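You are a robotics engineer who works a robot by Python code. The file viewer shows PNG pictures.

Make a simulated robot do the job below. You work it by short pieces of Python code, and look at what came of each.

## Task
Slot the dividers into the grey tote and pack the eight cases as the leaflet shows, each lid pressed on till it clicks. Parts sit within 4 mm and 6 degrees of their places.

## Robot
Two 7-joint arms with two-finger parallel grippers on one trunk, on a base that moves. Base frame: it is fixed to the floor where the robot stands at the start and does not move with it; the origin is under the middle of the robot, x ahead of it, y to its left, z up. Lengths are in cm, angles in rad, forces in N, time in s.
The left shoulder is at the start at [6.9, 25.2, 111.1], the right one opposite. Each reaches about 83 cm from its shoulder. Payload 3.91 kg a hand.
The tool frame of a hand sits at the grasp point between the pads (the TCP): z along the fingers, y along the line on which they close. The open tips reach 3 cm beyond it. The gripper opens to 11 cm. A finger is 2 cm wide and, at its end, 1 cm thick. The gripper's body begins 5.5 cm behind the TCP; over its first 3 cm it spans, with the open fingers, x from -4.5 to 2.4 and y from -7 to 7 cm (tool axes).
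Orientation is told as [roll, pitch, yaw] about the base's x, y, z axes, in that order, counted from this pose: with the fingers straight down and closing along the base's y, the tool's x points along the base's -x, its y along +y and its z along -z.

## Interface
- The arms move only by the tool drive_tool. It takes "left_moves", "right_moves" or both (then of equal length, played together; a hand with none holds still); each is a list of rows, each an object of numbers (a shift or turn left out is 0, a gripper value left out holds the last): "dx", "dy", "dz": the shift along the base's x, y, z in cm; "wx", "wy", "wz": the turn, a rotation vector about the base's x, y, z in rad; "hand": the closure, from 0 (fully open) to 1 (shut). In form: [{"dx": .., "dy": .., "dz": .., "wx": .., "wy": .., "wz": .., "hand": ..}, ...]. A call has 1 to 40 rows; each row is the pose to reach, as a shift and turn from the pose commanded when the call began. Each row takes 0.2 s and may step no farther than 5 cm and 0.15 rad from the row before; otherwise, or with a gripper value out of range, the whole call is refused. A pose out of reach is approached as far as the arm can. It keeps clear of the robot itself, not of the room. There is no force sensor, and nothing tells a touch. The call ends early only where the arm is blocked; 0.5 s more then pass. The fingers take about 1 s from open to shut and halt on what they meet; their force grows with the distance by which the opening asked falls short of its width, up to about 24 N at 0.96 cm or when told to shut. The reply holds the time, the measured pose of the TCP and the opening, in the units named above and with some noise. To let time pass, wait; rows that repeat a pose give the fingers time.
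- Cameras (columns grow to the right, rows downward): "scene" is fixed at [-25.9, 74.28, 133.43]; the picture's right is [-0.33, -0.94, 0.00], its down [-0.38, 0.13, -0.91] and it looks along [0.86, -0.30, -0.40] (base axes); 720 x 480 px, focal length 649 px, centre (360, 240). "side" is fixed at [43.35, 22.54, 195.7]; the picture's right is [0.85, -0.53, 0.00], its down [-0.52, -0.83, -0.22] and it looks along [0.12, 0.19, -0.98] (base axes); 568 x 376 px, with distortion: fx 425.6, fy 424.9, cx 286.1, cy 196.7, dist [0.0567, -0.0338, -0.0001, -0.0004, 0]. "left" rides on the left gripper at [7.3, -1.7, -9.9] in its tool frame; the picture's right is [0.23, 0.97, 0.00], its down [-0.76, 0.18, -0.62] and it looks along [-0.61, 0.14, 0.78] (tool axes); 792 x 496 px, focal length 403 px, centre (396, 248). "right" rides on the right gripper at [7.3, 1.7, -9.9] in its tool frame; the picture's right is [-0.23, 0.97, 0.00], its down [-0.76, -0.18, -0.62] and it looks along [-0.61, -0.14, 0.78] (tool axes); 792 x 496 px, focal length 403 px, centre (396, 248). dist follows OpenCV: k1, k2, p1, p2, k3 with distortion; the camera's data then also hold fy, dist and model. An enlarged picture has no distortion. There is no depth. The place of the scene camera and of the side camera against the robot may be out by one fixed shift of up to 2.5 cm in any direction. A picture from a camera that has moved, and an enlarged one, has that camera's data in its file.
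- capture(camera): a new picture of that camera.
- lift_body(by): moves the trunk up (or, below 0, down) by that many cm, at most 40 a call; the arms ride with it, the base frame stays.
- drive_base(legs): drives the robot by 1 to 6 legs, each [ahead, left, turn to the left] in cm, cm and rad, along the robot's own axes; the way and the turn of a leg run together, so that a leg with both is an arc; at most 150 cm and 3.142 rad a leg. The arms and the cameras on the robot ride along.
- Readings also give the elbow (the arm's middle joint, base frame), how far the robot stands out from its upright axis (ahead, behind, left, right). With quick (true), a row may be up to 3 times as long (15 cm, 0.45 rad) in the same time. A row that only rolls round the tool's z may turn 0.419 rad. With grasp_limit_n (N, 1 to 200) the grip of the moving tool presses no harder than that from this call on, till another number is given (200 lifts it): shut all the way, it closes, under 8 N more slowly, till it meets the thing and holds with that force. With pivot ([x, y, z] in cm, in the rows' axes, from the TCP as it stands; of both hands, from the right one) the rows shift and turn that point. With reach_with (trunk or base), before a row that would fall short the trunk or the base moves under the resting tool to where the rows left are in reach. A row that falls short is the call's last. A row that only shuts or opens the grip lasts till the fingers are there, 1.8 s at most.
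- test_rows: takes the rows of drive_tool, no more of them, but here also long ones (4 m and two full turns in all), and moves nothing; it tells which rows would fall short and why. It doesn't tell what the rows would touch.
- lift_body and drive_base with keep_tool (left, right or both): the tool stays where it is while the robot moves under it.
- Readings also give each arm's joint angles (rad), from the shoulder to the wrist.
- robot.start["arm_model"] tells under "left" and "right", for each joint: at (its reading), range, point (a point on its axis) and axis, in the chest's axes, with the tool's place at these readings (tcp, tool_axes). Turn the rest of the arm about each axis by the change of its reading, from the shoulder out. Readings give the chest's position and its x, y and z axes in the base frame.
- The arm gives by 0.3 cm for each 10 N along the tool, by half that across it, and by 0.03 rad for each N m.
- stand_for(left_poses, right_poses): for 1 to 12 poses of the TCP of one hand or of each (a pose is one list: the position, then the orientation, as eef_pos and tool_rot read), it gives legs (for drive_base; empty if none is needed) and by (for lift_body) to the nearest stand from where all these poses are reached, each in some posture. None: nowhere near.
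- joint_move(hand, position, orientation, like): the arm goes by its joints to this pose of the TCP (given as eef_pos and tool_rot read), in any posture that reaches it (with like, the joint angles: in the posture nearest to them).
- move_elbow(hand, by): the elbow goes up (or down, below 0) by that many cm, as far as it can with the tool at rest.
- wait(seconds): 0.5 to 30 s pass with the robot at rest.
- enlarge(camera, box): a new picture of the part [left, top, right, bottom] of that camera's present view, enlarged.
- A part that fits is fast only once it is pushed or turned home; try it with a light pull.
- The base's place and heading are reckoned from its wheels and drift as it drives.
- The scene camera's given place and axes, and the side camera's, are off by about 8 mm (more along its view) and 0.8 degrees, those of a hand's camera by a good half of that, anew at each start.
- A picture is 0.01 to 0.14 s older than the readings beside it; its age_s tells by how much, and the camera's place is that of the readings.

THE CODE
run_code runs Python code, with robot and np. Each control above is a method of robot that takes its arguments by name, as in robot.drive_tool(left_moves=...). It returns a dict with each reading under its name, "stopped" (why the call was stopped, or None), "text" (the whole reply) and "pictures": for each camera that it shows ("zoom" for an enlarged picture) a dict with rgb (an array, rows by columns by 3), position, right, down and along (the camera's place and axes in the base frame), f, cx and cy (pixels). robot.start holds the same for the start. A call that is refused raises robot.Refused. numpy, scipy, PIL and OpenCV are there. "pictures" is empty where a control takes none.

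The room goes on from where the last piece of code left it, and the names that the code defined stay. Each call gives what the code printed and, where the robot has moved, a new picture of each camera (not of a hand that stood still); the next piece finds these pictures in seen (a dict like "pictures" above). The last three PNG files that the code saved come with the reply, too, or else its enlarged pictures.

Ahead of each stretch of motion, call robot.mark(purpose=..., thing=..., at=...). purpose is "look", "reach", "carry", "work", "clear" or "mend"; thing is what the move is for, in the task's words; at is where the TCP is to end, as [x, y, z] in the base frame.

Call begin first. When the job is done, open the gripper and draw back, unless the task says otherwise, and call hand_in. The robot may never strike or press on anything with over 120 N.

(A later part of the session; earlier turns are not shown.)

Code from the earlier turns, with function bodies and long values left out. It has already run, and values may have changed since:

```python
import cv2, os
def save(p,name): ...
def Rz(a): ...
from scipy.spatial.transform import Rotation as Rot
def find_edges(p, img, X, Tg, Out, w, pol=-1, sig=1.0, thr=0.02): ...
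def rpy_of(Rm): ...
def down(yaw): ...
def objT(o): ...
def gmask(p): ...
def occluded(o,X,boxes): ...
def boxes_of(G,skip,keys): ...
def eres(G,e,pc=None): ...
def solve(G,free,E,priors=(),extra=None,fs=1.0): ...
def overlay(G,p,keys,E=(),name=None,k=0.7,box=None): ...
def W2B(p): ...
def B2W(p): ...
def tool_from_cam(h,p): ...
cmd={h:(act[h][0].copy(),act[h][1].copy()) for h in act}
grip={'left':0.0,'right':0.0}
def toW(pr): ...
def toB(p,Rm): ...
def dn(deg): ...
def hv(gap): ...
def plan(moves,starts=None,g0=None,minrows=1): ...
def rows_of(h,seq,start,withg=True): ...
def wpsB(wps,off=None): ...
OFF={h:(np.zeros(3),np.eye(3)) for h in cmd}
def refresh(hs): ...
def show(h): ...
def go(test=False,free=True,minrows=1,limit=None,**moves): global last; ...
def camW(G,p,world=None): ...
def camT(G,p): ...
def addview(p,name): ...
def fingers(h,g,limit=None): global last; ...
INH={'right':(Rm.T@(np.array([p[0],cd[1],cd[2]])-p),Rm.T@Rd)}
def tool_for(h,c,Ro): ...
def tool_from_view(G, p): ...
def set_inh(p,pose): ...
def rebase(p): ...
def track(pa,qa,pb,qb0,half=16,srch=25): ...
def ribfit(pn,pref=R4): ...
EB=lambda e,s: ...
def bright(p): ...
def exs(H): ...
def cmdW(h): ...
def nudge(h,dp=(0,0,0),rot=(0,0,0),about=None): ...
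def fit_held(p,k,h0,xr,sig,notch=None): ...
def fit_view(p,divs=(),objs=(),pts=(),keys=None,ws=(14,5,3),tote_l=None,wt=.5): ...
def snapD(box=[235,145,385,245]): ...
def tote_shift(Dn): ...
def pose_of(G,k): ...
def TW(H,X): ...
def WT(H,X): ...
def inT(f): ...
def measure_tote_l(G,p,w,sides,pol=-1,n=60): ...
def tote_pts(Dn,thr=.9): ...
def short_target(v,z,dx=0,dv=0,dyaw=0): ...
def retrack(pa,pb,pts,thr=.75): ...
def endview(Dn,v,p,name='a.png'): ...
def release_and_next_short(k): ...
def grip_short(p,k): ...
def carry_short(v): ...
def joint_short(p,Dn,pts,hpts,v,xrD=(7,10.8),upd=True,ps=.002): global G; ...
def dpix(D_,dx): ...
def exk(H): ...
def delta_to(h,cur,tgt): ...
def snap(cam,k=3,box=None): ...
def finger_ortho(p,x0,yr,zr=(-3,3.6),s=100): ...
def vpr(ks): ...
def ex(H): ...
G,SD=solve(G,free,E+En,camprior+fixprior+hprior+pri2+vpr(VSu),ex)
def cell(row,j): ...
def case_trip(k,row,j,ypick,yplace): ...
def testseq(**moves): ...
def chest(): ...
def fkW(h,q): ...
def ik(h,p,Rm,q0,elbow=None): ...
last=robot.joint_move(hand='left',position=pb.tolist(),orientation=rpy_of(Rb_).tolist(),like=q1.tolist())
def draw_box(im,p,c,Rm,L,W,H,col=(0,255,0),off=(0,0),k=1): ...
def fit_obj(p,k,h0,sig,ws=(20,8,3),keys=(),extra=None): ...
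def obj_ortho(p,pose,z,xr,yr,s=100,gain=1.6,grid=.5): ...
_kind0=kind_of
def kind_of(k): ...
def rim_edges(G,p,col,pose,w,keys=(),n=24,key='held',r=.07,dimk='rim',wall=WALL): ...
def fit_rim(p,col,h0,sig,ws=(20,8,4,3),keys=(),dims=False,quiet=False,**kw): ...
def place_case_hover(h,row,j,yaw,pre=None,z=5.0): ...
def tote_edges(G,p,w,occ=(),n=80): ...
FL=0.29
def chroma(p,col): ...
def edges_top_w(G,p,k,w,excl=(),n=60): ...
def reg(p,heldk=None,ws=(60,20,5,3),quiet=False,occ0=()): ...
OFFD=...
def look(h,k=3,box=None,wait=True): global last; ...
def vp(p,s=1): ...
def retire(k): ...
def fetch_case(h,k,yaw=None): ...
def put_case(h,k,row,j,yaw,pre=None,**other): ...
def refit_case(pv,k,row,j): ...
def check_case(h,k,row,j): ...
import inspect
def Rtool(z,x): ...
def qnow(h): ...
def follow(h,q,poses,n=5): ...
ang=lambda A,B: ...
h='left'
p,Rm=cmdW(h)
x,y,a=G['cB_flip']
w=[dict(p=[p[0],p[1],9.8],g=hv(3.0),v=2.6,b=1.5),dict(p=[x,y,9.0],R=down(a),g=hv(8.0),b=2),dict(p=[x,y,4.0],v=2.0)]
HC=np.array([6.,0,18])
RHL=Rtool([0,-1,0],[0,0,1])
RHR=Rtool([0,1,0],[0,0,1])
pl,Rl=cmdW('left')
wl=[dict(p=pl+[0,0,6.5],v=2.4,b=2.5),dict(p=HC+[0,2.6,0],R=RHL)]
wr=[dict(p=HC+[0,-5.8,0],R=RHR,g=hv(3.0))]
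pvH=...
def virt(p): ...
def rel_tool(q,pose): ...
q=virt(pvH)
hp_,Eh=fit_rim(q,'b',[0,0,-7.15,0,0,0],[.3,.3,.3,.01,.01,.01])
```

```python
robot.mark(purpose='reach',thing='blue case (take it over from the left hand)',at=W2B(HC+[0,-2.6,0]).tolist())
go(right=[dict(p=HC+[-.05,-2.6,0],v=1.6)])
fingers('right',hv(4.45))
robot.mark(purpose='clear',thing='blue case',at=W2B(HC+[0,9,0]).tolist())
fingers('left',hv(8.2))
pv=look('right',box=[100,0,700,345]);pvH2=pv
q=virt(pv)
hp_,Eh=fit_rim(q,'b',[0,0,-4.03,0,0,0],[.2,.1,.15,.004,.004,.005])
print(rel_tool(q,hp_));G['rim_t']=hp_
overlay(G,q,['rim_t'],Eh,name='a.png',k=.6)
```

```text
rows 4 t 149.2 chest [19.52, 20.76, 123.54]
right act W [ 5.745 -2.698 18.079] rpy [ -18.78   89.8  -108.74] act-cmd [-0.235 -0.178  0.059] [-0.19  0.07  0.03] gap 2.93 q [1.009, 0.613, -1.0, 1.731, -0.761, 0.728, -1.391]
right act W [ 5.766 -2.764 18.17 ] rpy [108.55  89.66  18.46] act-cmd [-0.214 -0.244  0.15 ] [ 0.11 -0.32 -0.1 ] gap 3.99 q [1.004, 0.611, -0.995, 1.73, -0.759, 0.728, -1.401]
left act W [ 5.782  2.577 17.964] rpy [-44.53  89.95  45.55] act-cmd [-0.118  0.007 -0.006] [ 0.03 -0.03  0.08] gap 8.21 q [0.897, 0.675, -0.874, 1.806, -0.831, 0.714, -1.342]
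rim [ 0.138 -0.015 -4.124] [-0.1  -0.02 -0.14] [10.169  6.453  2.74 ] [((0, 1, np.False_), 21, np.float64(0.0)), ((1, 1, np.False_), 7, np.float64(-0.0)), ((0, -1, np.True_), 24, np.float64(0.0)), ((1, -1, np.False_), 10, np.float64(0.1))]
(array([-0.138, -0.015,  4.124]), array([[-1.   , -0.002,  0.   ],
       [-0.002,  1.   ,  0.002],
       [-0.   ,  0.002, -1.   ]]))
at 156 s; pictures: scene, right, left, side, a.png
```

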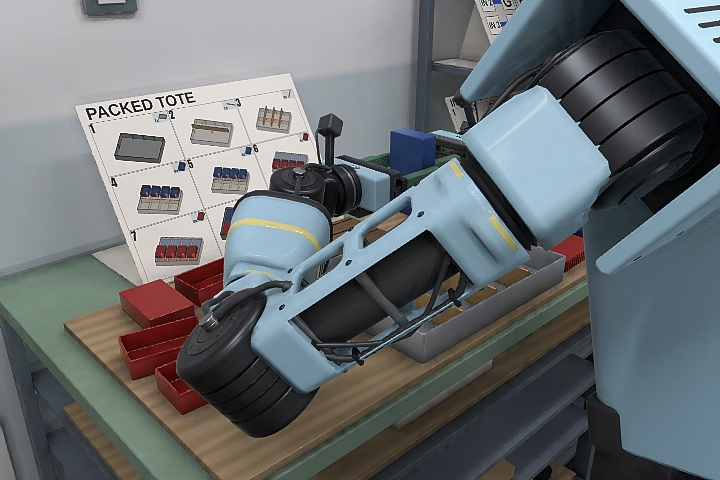

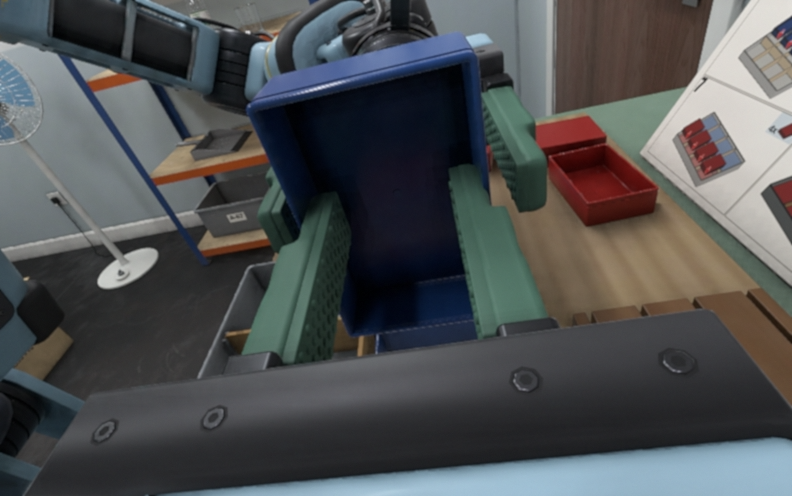

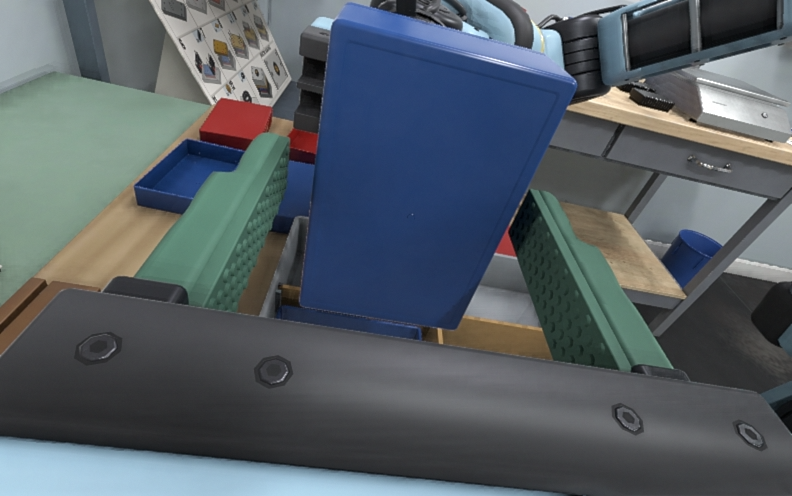

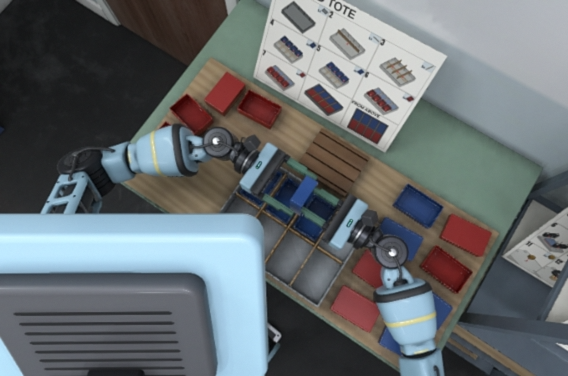

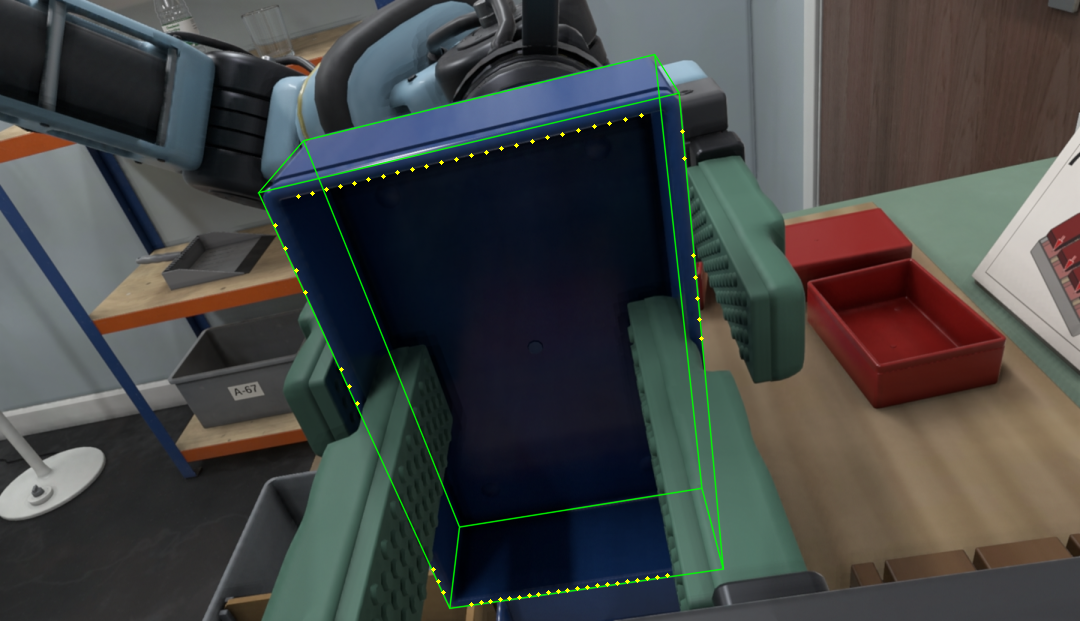

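```python
INH['right']=rel_tool(q,hp_)
h='right';p,Rm=cmdW(h);c=cell('B',3)
pt,Rt=tool_for(h,[c[0],c[1],4.9],Rz(G['tote'][2]));print(pt,np.degrees(rpy_of(Rt)))
pre=[dict(p=p+[0,-2.5,0],b=2.0),dict(p=pt+[0,.5,4.5],R=Rt,b=2.0)]
pv=put_case('right','cB_flip','B',3,0,pre=pre,left=[dict(p=HC+[0,10,0]),dict(p=HC+[0,10.01,0],v=.0009)]) if False else None
# both hands: the left backs off in the first part of the motion
w,pt=place_case_hover(h,'B',3,0,pre=pre,z=4.9);pe=pt-[0,0,4.9-FL+.05]
w[-1]=dict(p=pe+[0,0,1.0],v=2.0,b=.3);w.append(dict(p=pe,v=.8))
wl=[dict(p=HC+[0,9,0],v=2.0,b=1.5),dict(p=HC+[0,11,0],v=.15)]
seqs=plan({'right':wpsB(w,OFF['right']),'left':wpsB(wl,OFF['left'])})
for (a,Ra,_),(b,Rb,_) in zip(seqs['right'],seqs['left']):
    pa,RA=toW((a,Ra));t,Rr=INH['right'];co=np.array([[sx*5.1,sy*3.25,z] for sx in(-1,1) for sy in(-1,1) for z in(0,2.74)])@(RA@Rr).T+pa+RA@t
    print(pa.round(1),'case ymax',co[:,1].max().round(1),'zmin',co[:,2].min().round(1),'left tip y',(B2W(b)[1]-3).round(1))
testseq(right=w,left=wl)
```

```text
[  5.803 -12.101   9.024] [ 0.103  0.017 -0.048]
[ 6.  -4.2 18. ] case ymax -0.1 zmin 12.7 left tip y 0.2
[ 6.  -5.4 17.8] case ymax -0.7 zmin 12.0 left tip y 1.7
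[ 6.  -5.8 17.5] case ymax -0.6 zmin 11.3 left tip y 3.3
[ 6.  -6.2 17.2] case ymax -0.5 zmin 10.6 left tip y 5.0
[ 5.9 -6.6 16.9] case ymax -0.6 zmin 10.0 left tip y 6.0
[ 5.9 -7.1 16.6] case ymax -0.7 zmin 9.4 left tip y 6.1
[ 5.9 -7.5 16.3] case ymax -1.0 zmin 9.0 left tip y 6.2
[ 5.9 -7.9 16. ] case ymax -1.3 zmin 8.7 left tip y 6.4
[ 5.9 -8.3 15.8] case ymax -1.7 zmin 8.4 left tip y 6.5
[ 5.9 -8.7 15.5] case ymax -2.3 zmin 8.3 left tip y 6.6
[ 5.9 -9.1 15.2] case ymax -2.9 zmin 8.2 left tip y 6.7
[ 5.9 -9.5 14.9] case ymax -3.6 zmin 8.3 left tip y 6.9
[ 5.9 -9.9 14.6] case ymax -4.4 zmin 8.4 left tip y 7.0
[  5.9 -10.4  14.3] case ymax -5.4 zmin 8.6 left tip y 7.1
[  5.9 -10.8  14.1] case ymax -6.3 zmin 8.8 left tip y 7.2
[  5.8 -11.2  13.7] case ymax -7.4 zmin 9.0 left tip y 7.3
[  5.8 -11.8  11.5] case ymax -8.6 zmin 7.4 left tip y 7.5
[  5.8 -12.    8.9] case ymax -8.8 zmin 4.8 left tip y 7.6
[  5.8 -12.    6.9] case ymax -8.8 zmin 2.8 left tip y 7.7
[  5.8 -12.    5.2] case ymax -8.8 zmin 1.1 left tip y 7.8
[  5.8 -12.    4.6] case ymax -8.8 zmin 0.5 left tip y 7.9
[  5.8 -12.    4.4] case ymax -8.8 zmin 0.3 left tip y 8.0
every row is in reach
at 156 s; pictures: scene, side
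```

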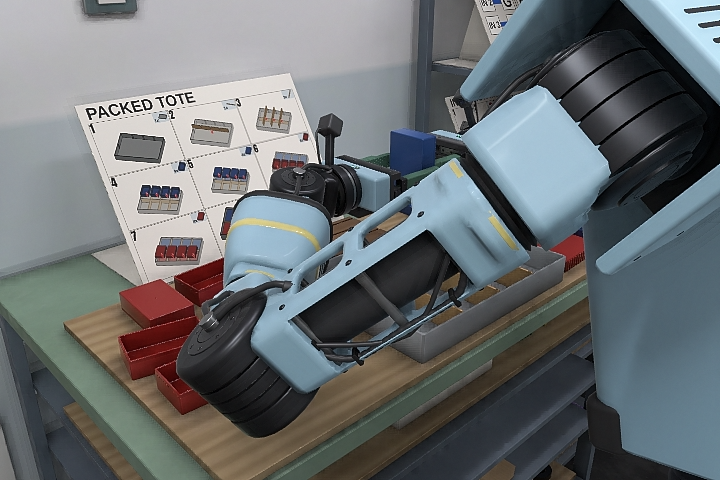

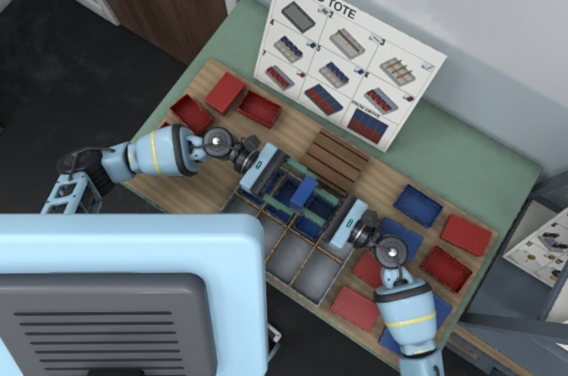

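```python
def go2(delay={},limit=None,dry=False,**moves):
    # each hand at its own pace; a hand may start some rows later
    global last
    seqs={h:[(cmd[h][0],cmd[h][1],grip[h])]*delay.get(h,0)+plan({h:wpsB(w,OFF[h])})[h] for h,w in moves.items()}
    N=max(len(s) for s in seqs.values());seqs={h:s+[s[-1]]*(N-len(s)) for h,s in seqs.items()}
    if dry: return {h:[toW((p-OFF[h][0],Rm))+(g,) for p,Rm,g in s] for h,s in seqs.items()}
    for a in range(0,N,40):
        kw={h+'_moves':rows_of(h,s[a:a+40],cmd[h]) for h,s in seqs.items()}
        if limit: kw['grasp_limit_n']=limit
        last=robot.drive_tool(**kw)
        for h,s in seqs.items(): p,Rm,g=s[min(a+40,N)-1];cmd[h]=(p,Rm);grip[h]=g
        if last['stopped']: break
    refresh(moves)
    if last['stopped']: print('STOPPED',last['text'].split('\n')[-1],last['stopped'])
    print('rows',N,'t',last['time_s'],'chest',last['chest position'])
    for h in moves: show(h)
    return not last['stopped']
w[1]['b']=2.5;w[2]['v']=2.0
robot.mark(purpose='carry',thing='blue case',at=W2B(pe).tolist())
ok=go2(right=w,left=[dict(p=HC+[0,9,0],v=2.2)])
if ok:
    robot.mark(purpose='clear',thing='blue case',at=W2B(pe+[0,0,5]).tolist())
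    fingers('right',hv(3.0))
    pvB3=check_case('right','cB_flip','B',3)
```

```text
rows 23 t 160.4 chest [19.33, 20.72, 123.66]
right act W [  5.744 -12.099   4.448] rpy [ 0.04 -0.11  0.06] act-cmd [-0.089 -0.078  0.064] [-0.06 -0.13  0.11] gap 3.99 q [1.538, 0.499, -1.588, 1.733, -1.84, 1.461, -1.929]
left act W [ 5.814  8.928 17.95 ] rpy [-91.3   89.99  -1.27] act-cmd [-0.086 -0.042 -0.02 ] [-0.   -0.01  0.04] gap 8.21 q [0.829, 0.799, -0.784, 1.803, -0.707, 0.833, -1.433]
right act W [  5.739 -12.097   4.433] rpy [ 0.05 -0.08  0.07] act-cmd [-0.095 -0.076  0.05 ] [-0.06 -0.1   0.12] gap 2.99 q [1.538, 0.499, -1.588, 1.733, -1.84, 1.461, -1.93]
reg [ 0.061  0.003 -0.008 -0.001  0.001 -0.   ] sd [0.012 0.01  0.009 0.001 0.001 0.001] [('dL', 16, -0.4), ('dL', 19, -0.0), ('dS2', 8, -0.5), ('dS2', 10, -0.2), ('dS3', 36, -0.1), ('dS3', 35, -0.1), ('tote', 32, -0.1)] 
tool [  5.789 -12.101   4.429] [ 0.01 -0.02  0.06]
rim [  5.932 -12.114   0.285] [-0.01  0.11 -0.1 ] [10.169  6.453  2.74 ] [((0, 1, np.False_), 17, np.float64(0.2)), ((1, 1, np.False_), 12, np.float64(-0.3)), ((0, -1, np.True_), 24, np.float64(0.1)), ((1, -1, np.False_), 11, np.float64(-0.3))]
off cell [-0.008 -0.006 -0.005] 0.09
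at 161 s; pictures: scene, right, left, side, a.png
```

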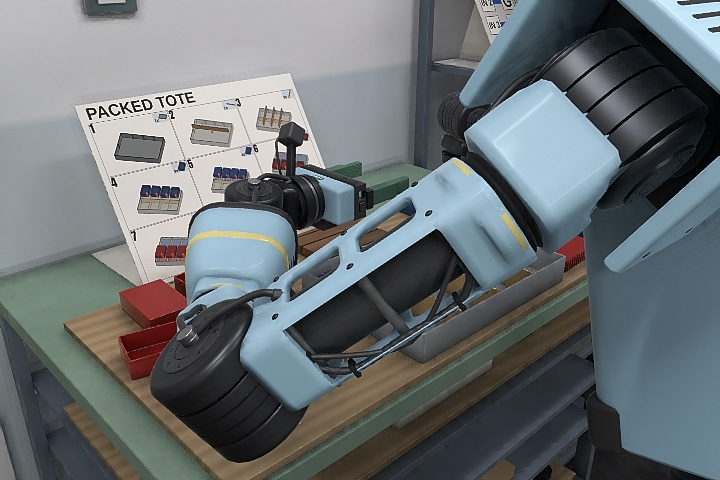

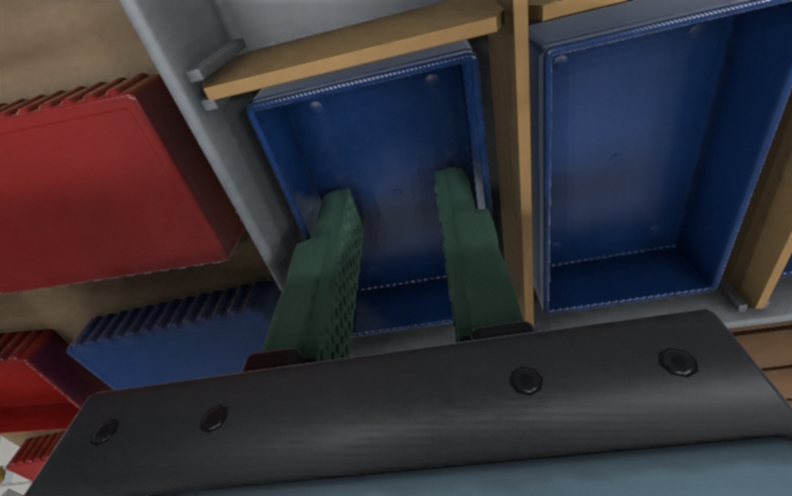

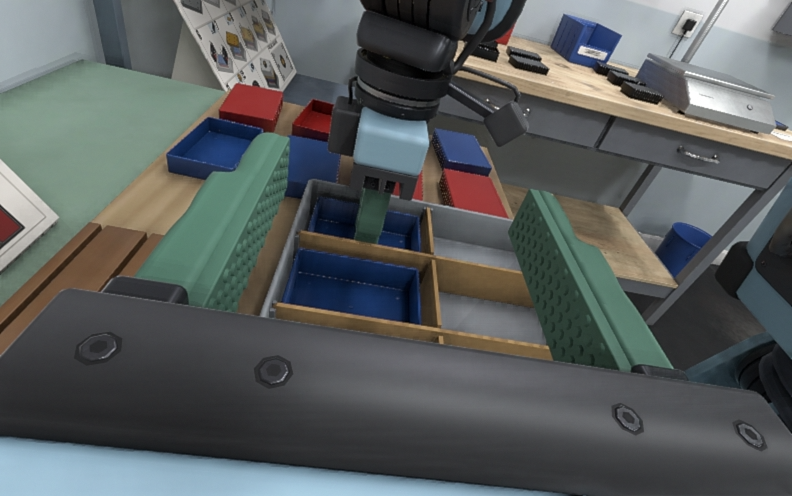

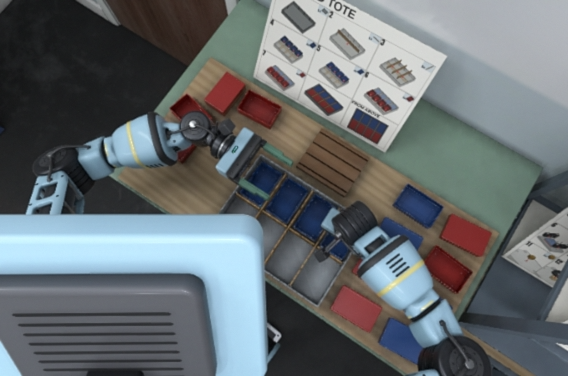

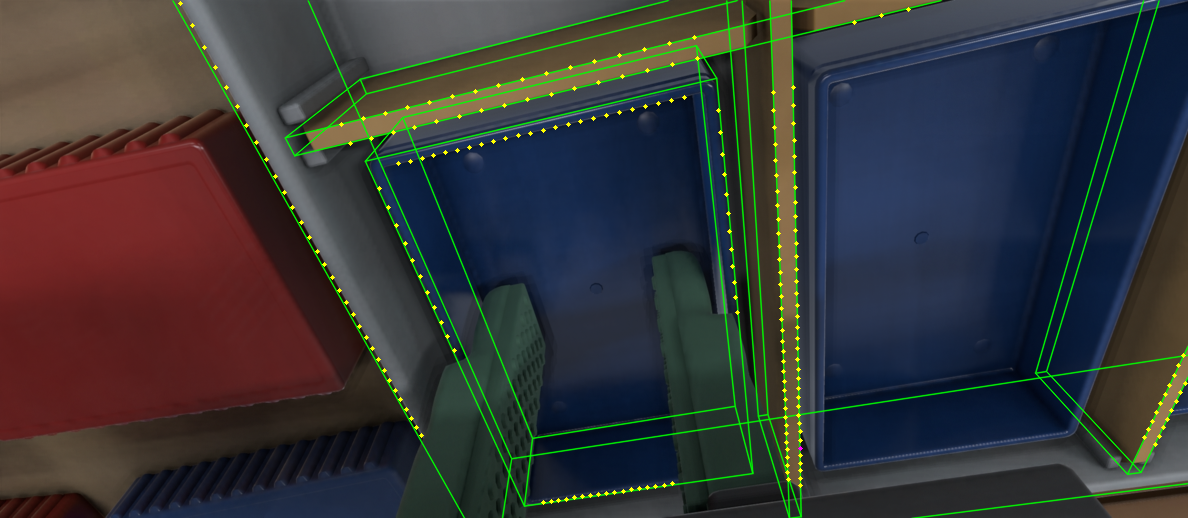

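```python
h='right';OFF[h]=OFFD[h];p,Rm=cmdW(h);x,y,a=G['lB_flip'];a-=np.pi
robot.mark(purpose='reach',thing='upside-down blue lid',at=W2B([x,y,3.7]).tolist())
w=[dict(p=[p[0],p[1],9.6],g=hv(3.0),v=2.6,b=1.5),dict(p=[x,y,8.4],R=down(a),g=hv(3.4),b=2),dict(p=[x,y,3.7],v=2.0)]
if testseq(right=w):
    go(right=w)
    fingers(h,hv(4.9))
    pv=look(h,k=4,box=[170,0,600,350]);pvLF=pv
    print(pv['rgb'].shape)
    save(cv2.resize(bright(pv)['rgb'],None,fx=.7,fy=.7,interpolation=cv2.INTER_AREA),'a.png')
```

```text
every row is in reach
rows 18 t 165.5 chest [19.32, 20.72, 123.66]
right act W [ 23.206 -24.264   3.82 ] rpy [ -0.18   0.08 -92.12] act-cmd [-0.043 -0.131  0.1  ] [0.09 0.18 0.03] gap 3.43 q [1.55, 0.326, -1.44, 0.799, -1.78, 1.429, -1.101]
right act W [ 23.203 -24.261   3.82 ] rpy [ -0.15   0.07 -92.11] act-cmd [-0.046 -0.128  0.1  ] [0.08 0.15 0.03] gap 4.53 q [1.55, 0.326, -1.44, 0.801, -1.78, 1.429, -1.101]
(1400, 1720, 3)
at 167 s; pictures: scene, right, side, a.png
```

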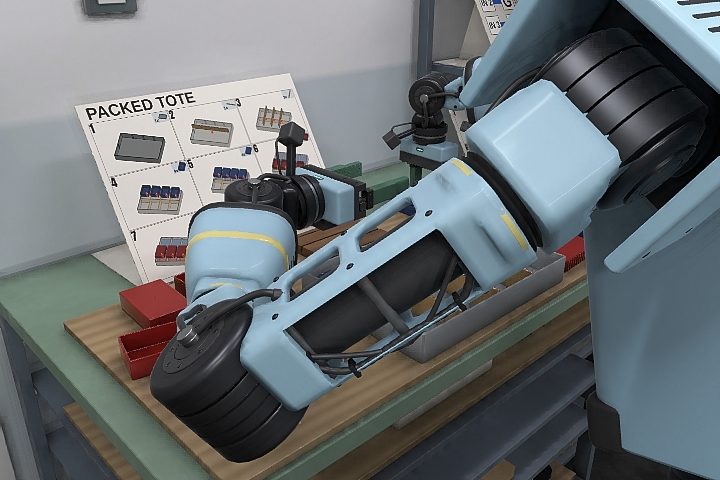

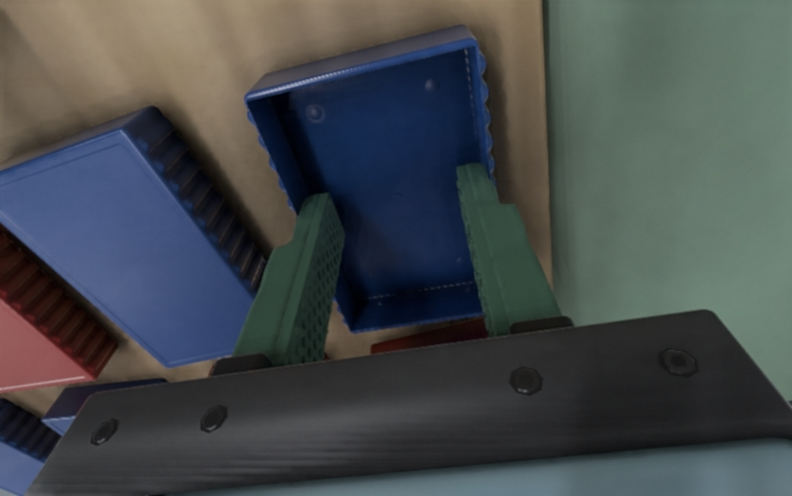

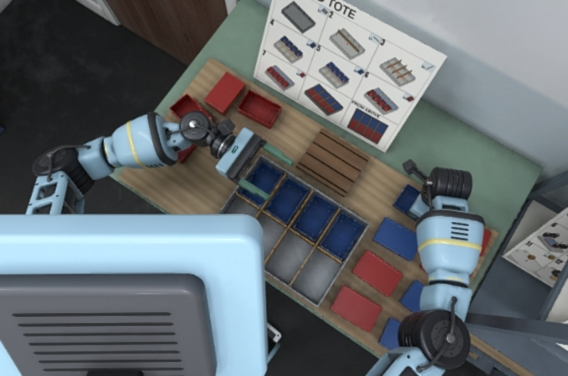

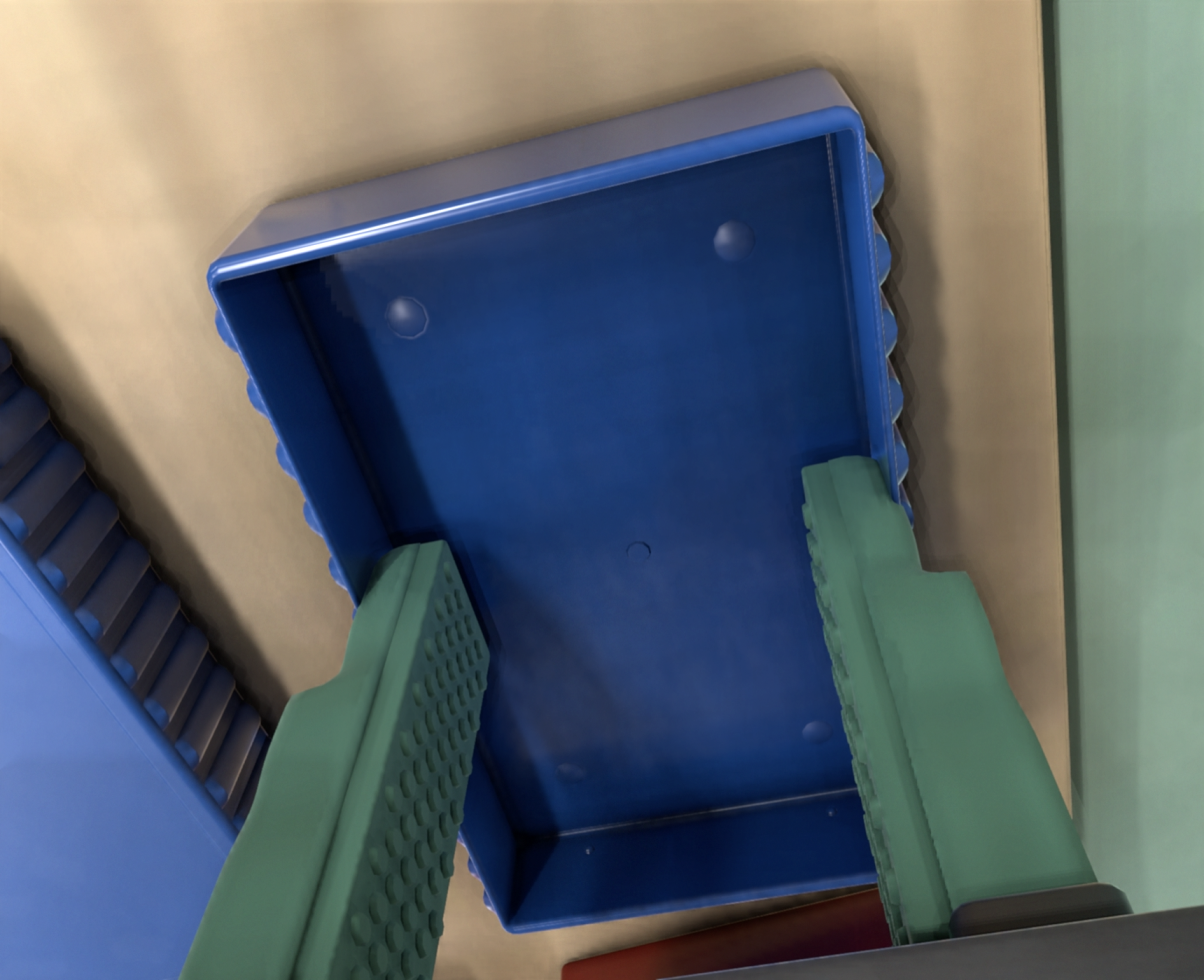

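```python
retire('lB_flip')
q=virt(pvLF)
G['dim_top']=np.array([10.64,6.73,2.056])
print({k:v for k,v in G.items() if k.startswith('dim')})
im=obj_ortho(q,[0,0,-3.75,0,0,0],2.03,(-6,6),(-4,4),s=110,gain=2.0)
save(im,'a.png')
im=obj_ortho(q,[0,0,-3.75,0,0,0],0.2,(-6,6),(-4,4),s=90,gain=2.0)
save(im,'b.png')
```

```text
{'dim_case': array([10.161,  6.479,  2.739]), 'dim_lid': array([10.639,  6.726,  2.056]), 'dim_tote': array([24.074, 32.867,  4.327]), 'dim_long': array([32.   ,  0.298,  3.95 ]), 'dim_short': array([23.299,  0.298,  3.95 ]), 'dim_rim': array([10.169,  6.453,  2.74 ]), 'dim_top': array([10.64 ,  6.73 ,  2.056])}
at 167 s; pictures: a.png, b.png
```

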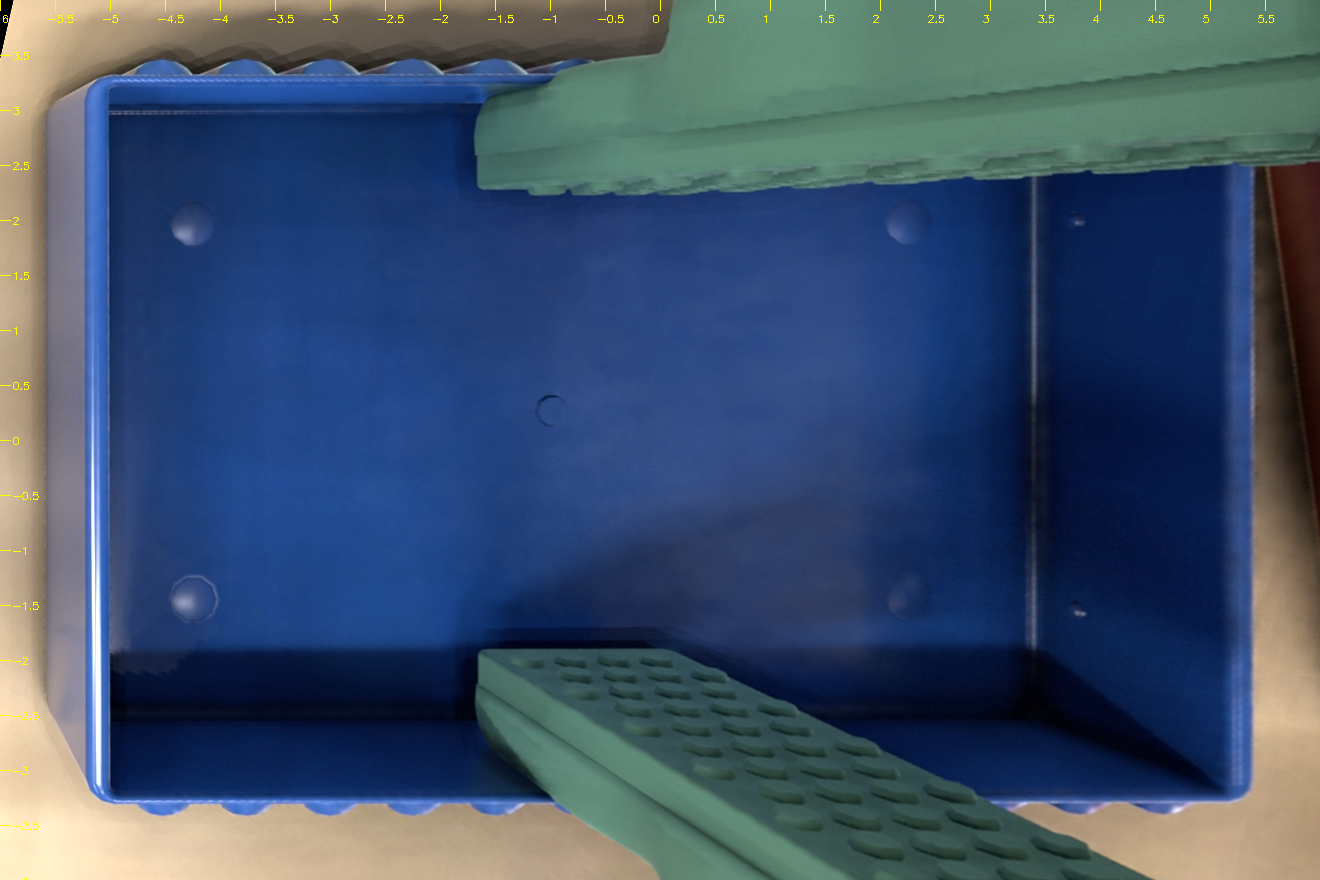

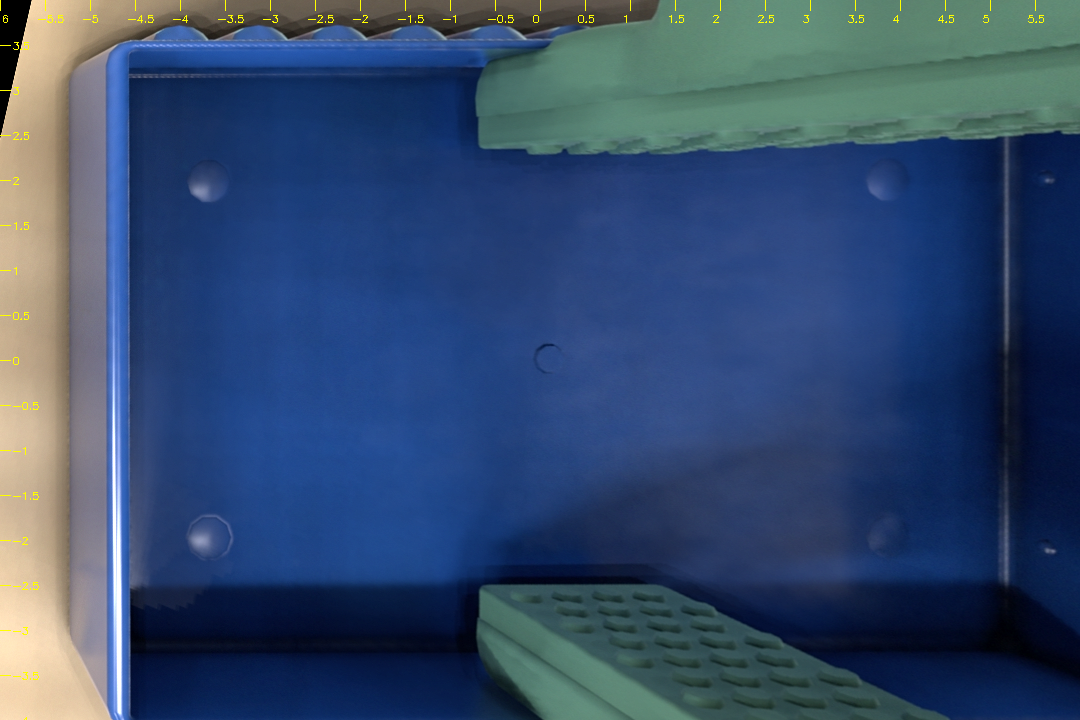

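```python
pr,Rr_=cmdW('right')
yr=-1.4
wr=[dict(p=pr+[0,0,6.0],v=2.4,b=2.5),dict(p=HC+[0,yr,0],R=RHR)]
wl=[dict(p=HC+[0,yr+6.35+1.3,0],v=1.0)]
robot.mark(purpose='carry',thing='upside-down blue lid (hand-over to turn it)',at=W2B(HC+[0,yr,0]).tolist())
s=go2(right=wr,left=wl,delay={'left':10},dry=True)
for (pa,RA,_),(pb,RB,_) in zip(s['right'],s['left']):
    co=np.array([[sx*5.3,sy*3.45,z] for sx in(-1,1) for sy in(-1,1) for z in(1.7,3.75)])@RA.T+pa
    print(pa.round(1),'ymax',co[:,1].max().round(1),'zmin',co[:,2].min().round(1),'left tip y',(pb[1]-3).round(1))
if testseq(right=wr,left=wl):
    go2(right=wr,left=wl,delay={'left':10})
    pv=look('left',box=[190,0,640,350]);pvH3=pv
    q=virt(pv)
    save(cv2.resize(bright(pv)['rgb'],None,fx=.8,fy=.8,interpolation=cv2.INTER_AREA),'a.png')
    save(obj_ortho(q,[0,0,-3.9,0,0,0],0,(-6,6),(-4,4),s=100,gain=1.8),'b.png')
```

```text
[ 23.2 -24.2   4.6] ymax -18.8 zmin 0.9 left tip y 6.0
[ 23.2 -24.2   6.7] ymax -18.8 zmin 2.9 left tip y 6.0
[ 23.  -23.9   8.9] ymax -18.4 zmin 5.0 left tip y 6.0
[ 21.7 -22.2  10.4] ymax -16.3 zmin 6.0 left tip y 6.0
[ 20.3 -20.3  11.1] ymax -14.1 zmin 6.1 left tip y 6.0
[ 18.9 -18.4  11.8] ymax -12.0 zmin 6.3 left tip y 6.0
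[ 17.4 -16.6  12.5] ymax -10.0 zmin 6.6 left tip y 6.0
[ 16.  -14.7  13.2] ymax -8.1 zmin 6.9 left tip y 6.0
[ 14.6 -12.8  13.8] ymax -6.4 zmin 7.4 left tip y 6.0
[ 13.2 -10.9  14.5] ymax -4.7 zmin 8.0 left tip y 6.0
[11.8 -9.1 15.2] ymax -3.1 zmin 8.7 left tip y 5.7
[10.4 -7.2 15.9] ymax -1.7 zmin 9.5 left tip y 4.9
[ 9.  -5.3 16.6] ymax -0.3 zmin 10.4 left tip y 4.1
[ 7.6 -3.5 17.3] ymax 1.0 zmin 11.5 left tip y 3.5
[ 6.4 -2.  17.8] ymax 2.0 zmin 12.4 left tip y 3.3
[ 6.  -1.4 18. ] ymax 2.4 zmin 12.7 left tip y 3.3
every row is in reach
rows 16 t 170.3 chest [19.33, 20.72, 123.65]
right act W [ 5.855 -1.452 18.022] rpy [102.11  89.79  12.31] act-cmd [-0.175 -0.132  0.002] [ 0.04 -0.2   0.2 ] gap 4.53 q [0.887, 0.499, -0.817, 1.717, -0.99, 0.831, -1.255]
left act W [ 5.73   6.262 17.961] rpy [ 30.54  89.93 120.62] act-cmd [-0.17   0.042 -0.009] [0.06 0.04 0.07] gap 8.21 q [0.859, 0.749, -0.826, 1.805, -0.754, 0.78, -1.398]
at 171 s; pictures: scene, right, left, side, a.png, b.png
```

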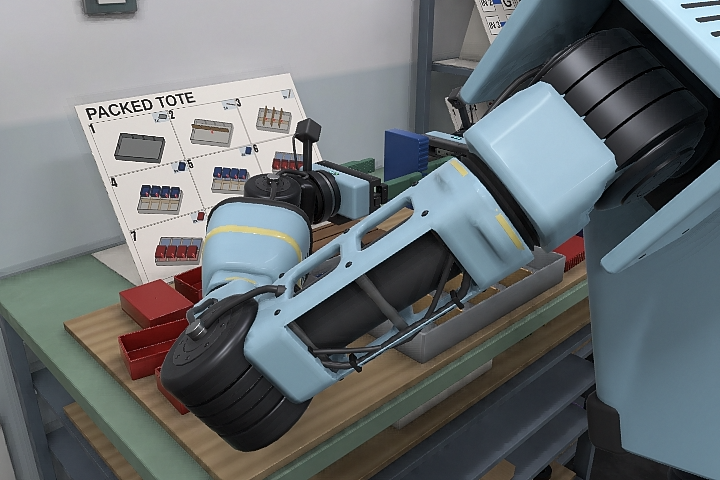

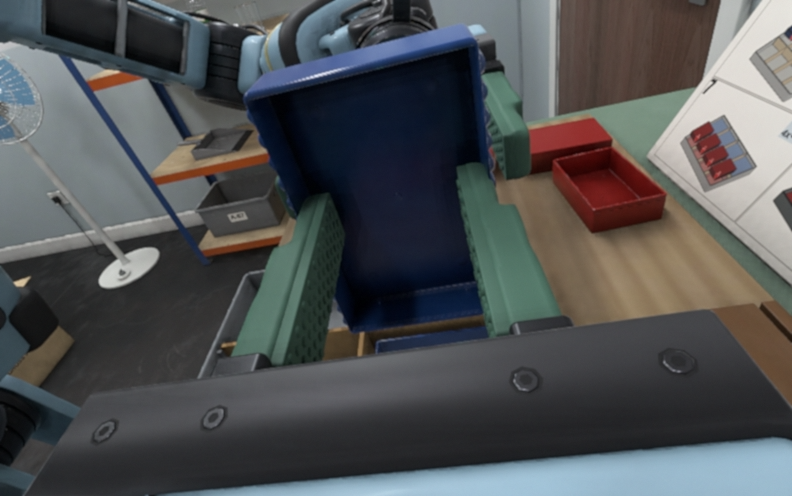

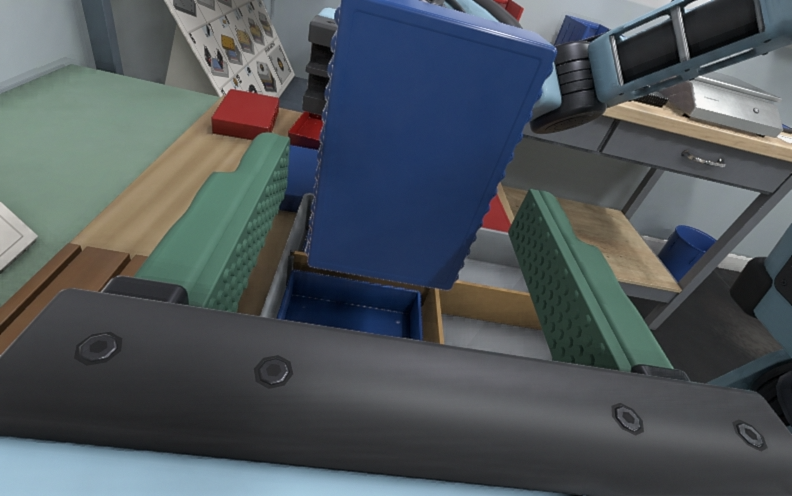

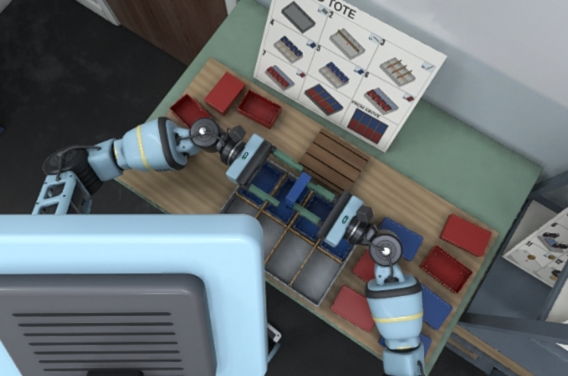

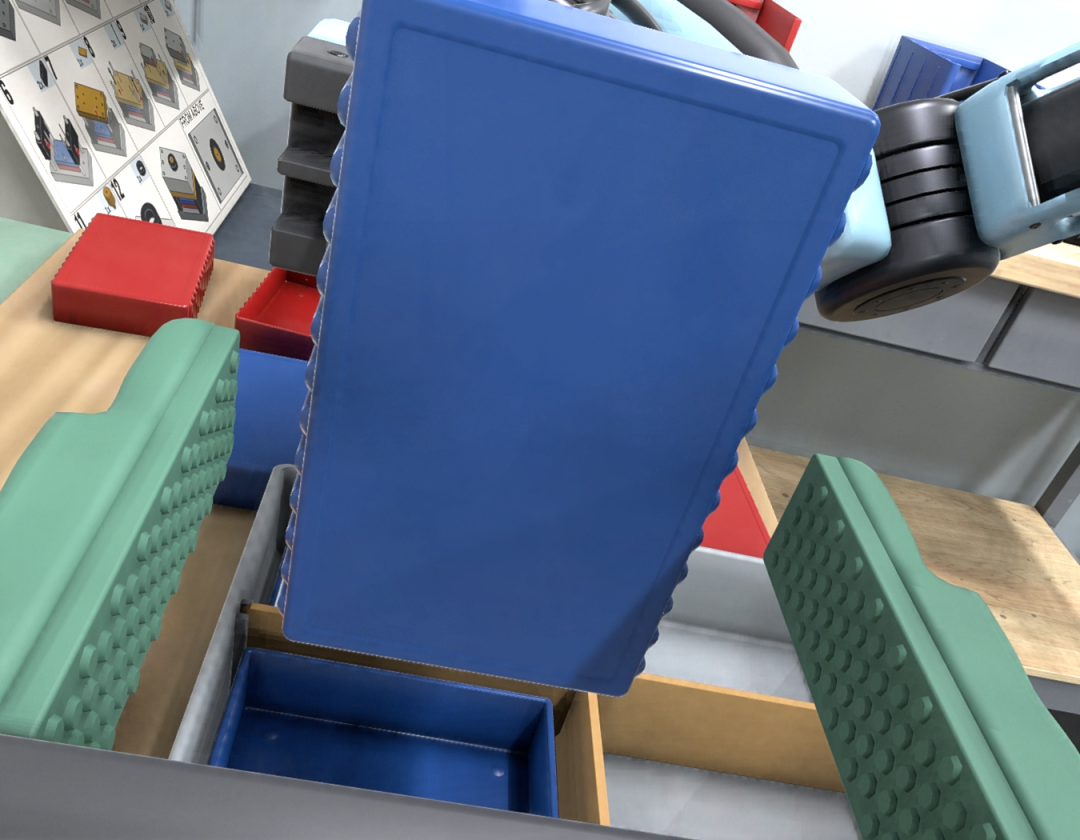

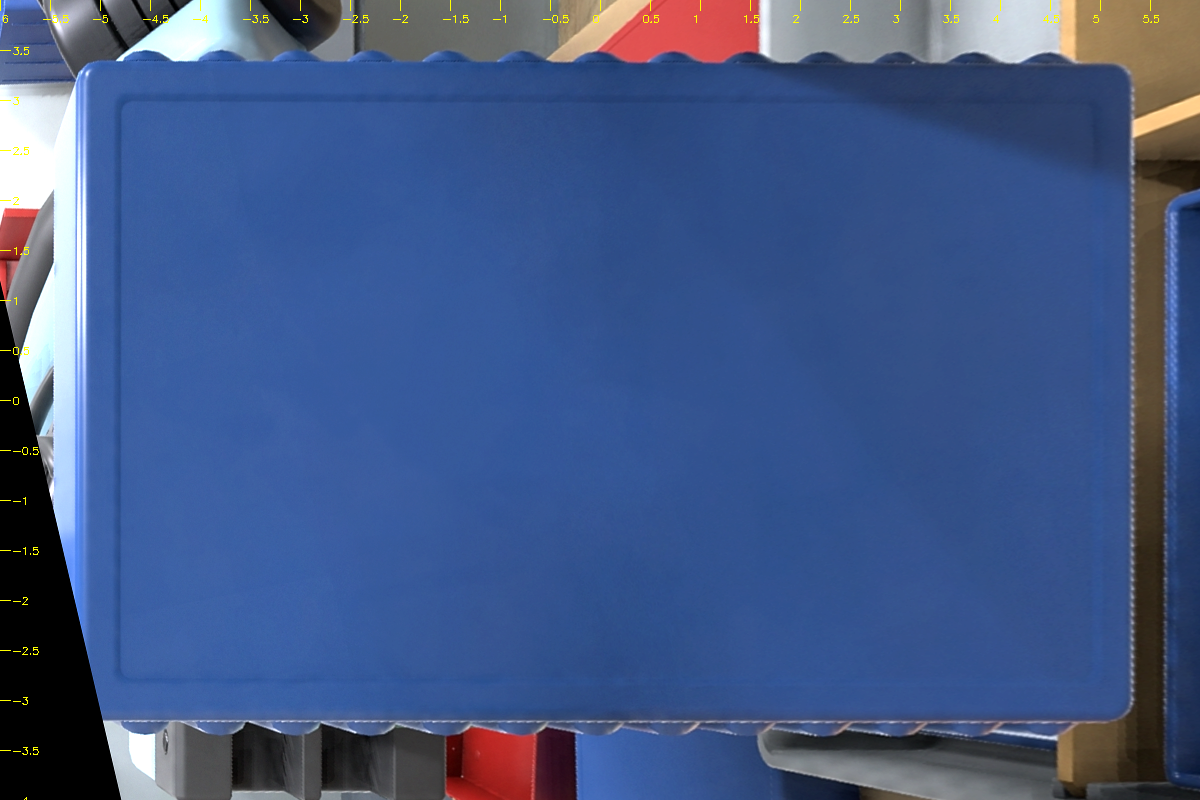

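```python
G['dim_top']=np.array([10.61,6.62,2.056]);RP=.753
def lid_edges(G,p,col,pose,w,keys=(),key='held',r=.1,sides=((0,1),(1,1),(0,-1),(1,-1))):
    d=G['dim_top'];Rm,c=objT(pose);pc=camW(G,p);cl=(pc['position']-c)@Rm;out=[]
    for ax,sg in sides:
        near=sg*cl[ax]>d[ax]/2
        cy=d[ax]/2-r;v=np.array([sg*cl[ax]-cy,cl[2]-(d[2]-r)]);v/=np.linalg.norm(v);nn=np.array([v[1],-v[0]])
        if near: nn=np.array([.98,.2])
        ts=(np.arange(-6,6)+.5)*RP/d[0] if ax==1 else np.linspace(-.43,.43,20)
        n=len(ts);Ds=np.zeros((n,12));Ds[:,ax]=sg*.5;Ds[:,1-ax]=ts;Ds[:,2]=1
        Ds[:,3+ax]=sg*(-r+r*nn[0]);Ds[:,5]=-r+r*nn[1];Ds[:,7-ax]=1;Ds[:,9+ax]=sg
        X=(Ds[:,:3]*d+Ds[:,3:6])@Rm.T+c;fr=(X-pc['position'])@pc['along']>3;Ds=Ds[fr];X=X[fr]
        if len(X)==0: continue
        ok,q,nrm=find_edges(pc,chroma(p,col),X,Ds[:,6:9]@Rm.T,Ds[:,9:12]@Rm.T,w,pol=-1,sig=1.0,thr=.025)
        m=gmask(p);qi=np.clip(q.round().astype(int),0,[m.shape[1]-1,m.shape[0]-1]);ok&=m[qi[:,1],qi[:,0]]==0
        if keys: ok&=~occluded(pc['position'],X,boxes_of(G,None,keys))
        if ok.sum()>1: out.append(dict(p=p,k='top',key=key,Ds=Ds[ok],q=q[ok],n=nrm[ok],side=(ax,sg,bool(near))))
    return out
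def fit_lid(p,col,h0,sig,ws=(24,10,5,3),keys=(),dims=False,quiet=False,**kw):
    G['held']=np.array(h0,float)
    for w in ws:
        Eh=lid_edges(G,p,col,G['held'],w,keys,**kw)
        H,SD=solve(G,['held']+(['dim_top'] if dims else []),Eh,[('held',np.array(h0,float),np.array(sig))]+([('dim_top',G['dim_top'].copy(),np.array([.2,.2,.001]))] if dims else []),fs=max(1.5,w/5));G['held']=H['held']
        if dims: G['dim_top']=H['dim_top']
    Rm,c=objT(G['held'])
    if not quiet: print('lid top centre',c+Rm[:,2]*G['dim_top'][2],np.degrees(G['held'][3:]).round(2),G['dim_top'],[(e['side'],len(e['q']),float(np.median(eres(G,e)).round(1)),float(np.std(eres(G,e)).round(1))) for e in Eh])
    return G['held'].copy(),Eh
hp_,Eh=fit_lid(q,'b',[.07,.09,-3.9-2.056,0,0,0],[.2,.2,.2,.005,.005,.01])
G['top_t']=hp_
overlay(G,q,[],Eh,name='a.png',k=.9)
```

```text
lid top centre [ 0.06   0.108 -3.91 ] [-0.15  0.09 -0.08] [10.61   6.62   2.056] [((0, 1, False), 20, -0.1, 0.1), ((1, 1, False), 12, 0.5, 0.6), ((0, -1, True), 17, 0.1, 0.3), ((1, -1, False), 12, 0.2, 0.4)]
at 171 s; pictures: a.png
```

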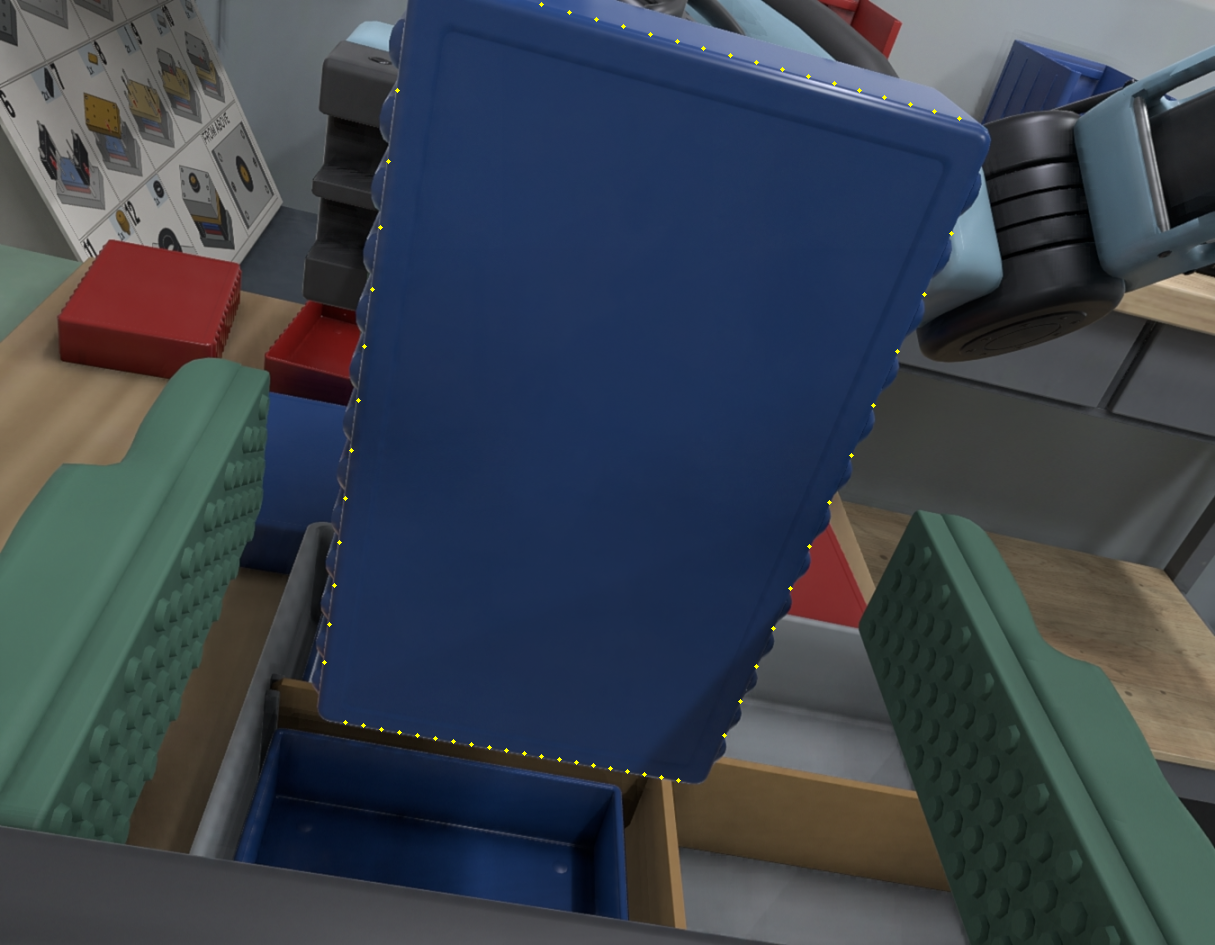

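```python
p,Rm=cmdW('left');tgt=p+Rm@np.array([0,.10,1.33])
robot.mark(purpose='reach',thing='blue lid (take it over from the right hand)',at=W2B(tgt).tolist())
go(left=[dict(p=tgt,v=.8)])
fingers('left',hv(6.15))
pv=look('left',box=[190,0,660,370]);q=virt(pv)
hp_,Eh=fit_lid(q,'b',[.06,.0,-2.58-2.056,0,0,0],[.2,.2,.2,.005,.005,.01])
overlay(G,q,[],Eh,name='a.png',k=.8)
```

```text
rows 4 t 171.7 chest [19.34, 20.71, 123.65]
left act W [ 5.734  4.855 17.931] rpy [ 162.02   89.88 -107.98] act-cmd [-0.066 -0.035 -0.039] [-0.11  0.04 -0.  ] gap 8.21 q [0.871, 0.724, -0.846, 1.81, -0.778, 0.754, -1.382]
left act W [ 5.733  4.855 17.932] rpy [ 162.75   89.88 -107.25] act-cmd [-0.067 -0.035 -0.038] [-0.12  0.04 -0.01] gap 6.95 q [0.871, 0.724, -0.846, 1.81, -0.778, 0.752, -1.382]
lid top centre [ 0.057 -0.021 -2.604] [-0.06  0.18 -0.09] [10.61   6.62   2.056] [((0, 1, False), 20, -0.0, 0.1), ((1, 1, False), 12, 0.4, 1.2), ((0, -1, True), 19, 0.0, 0.3), ((1, -1, False), 12, -0.0, 0.5)]
at 173 s; pictures: scene, right, left, side, a.png
```

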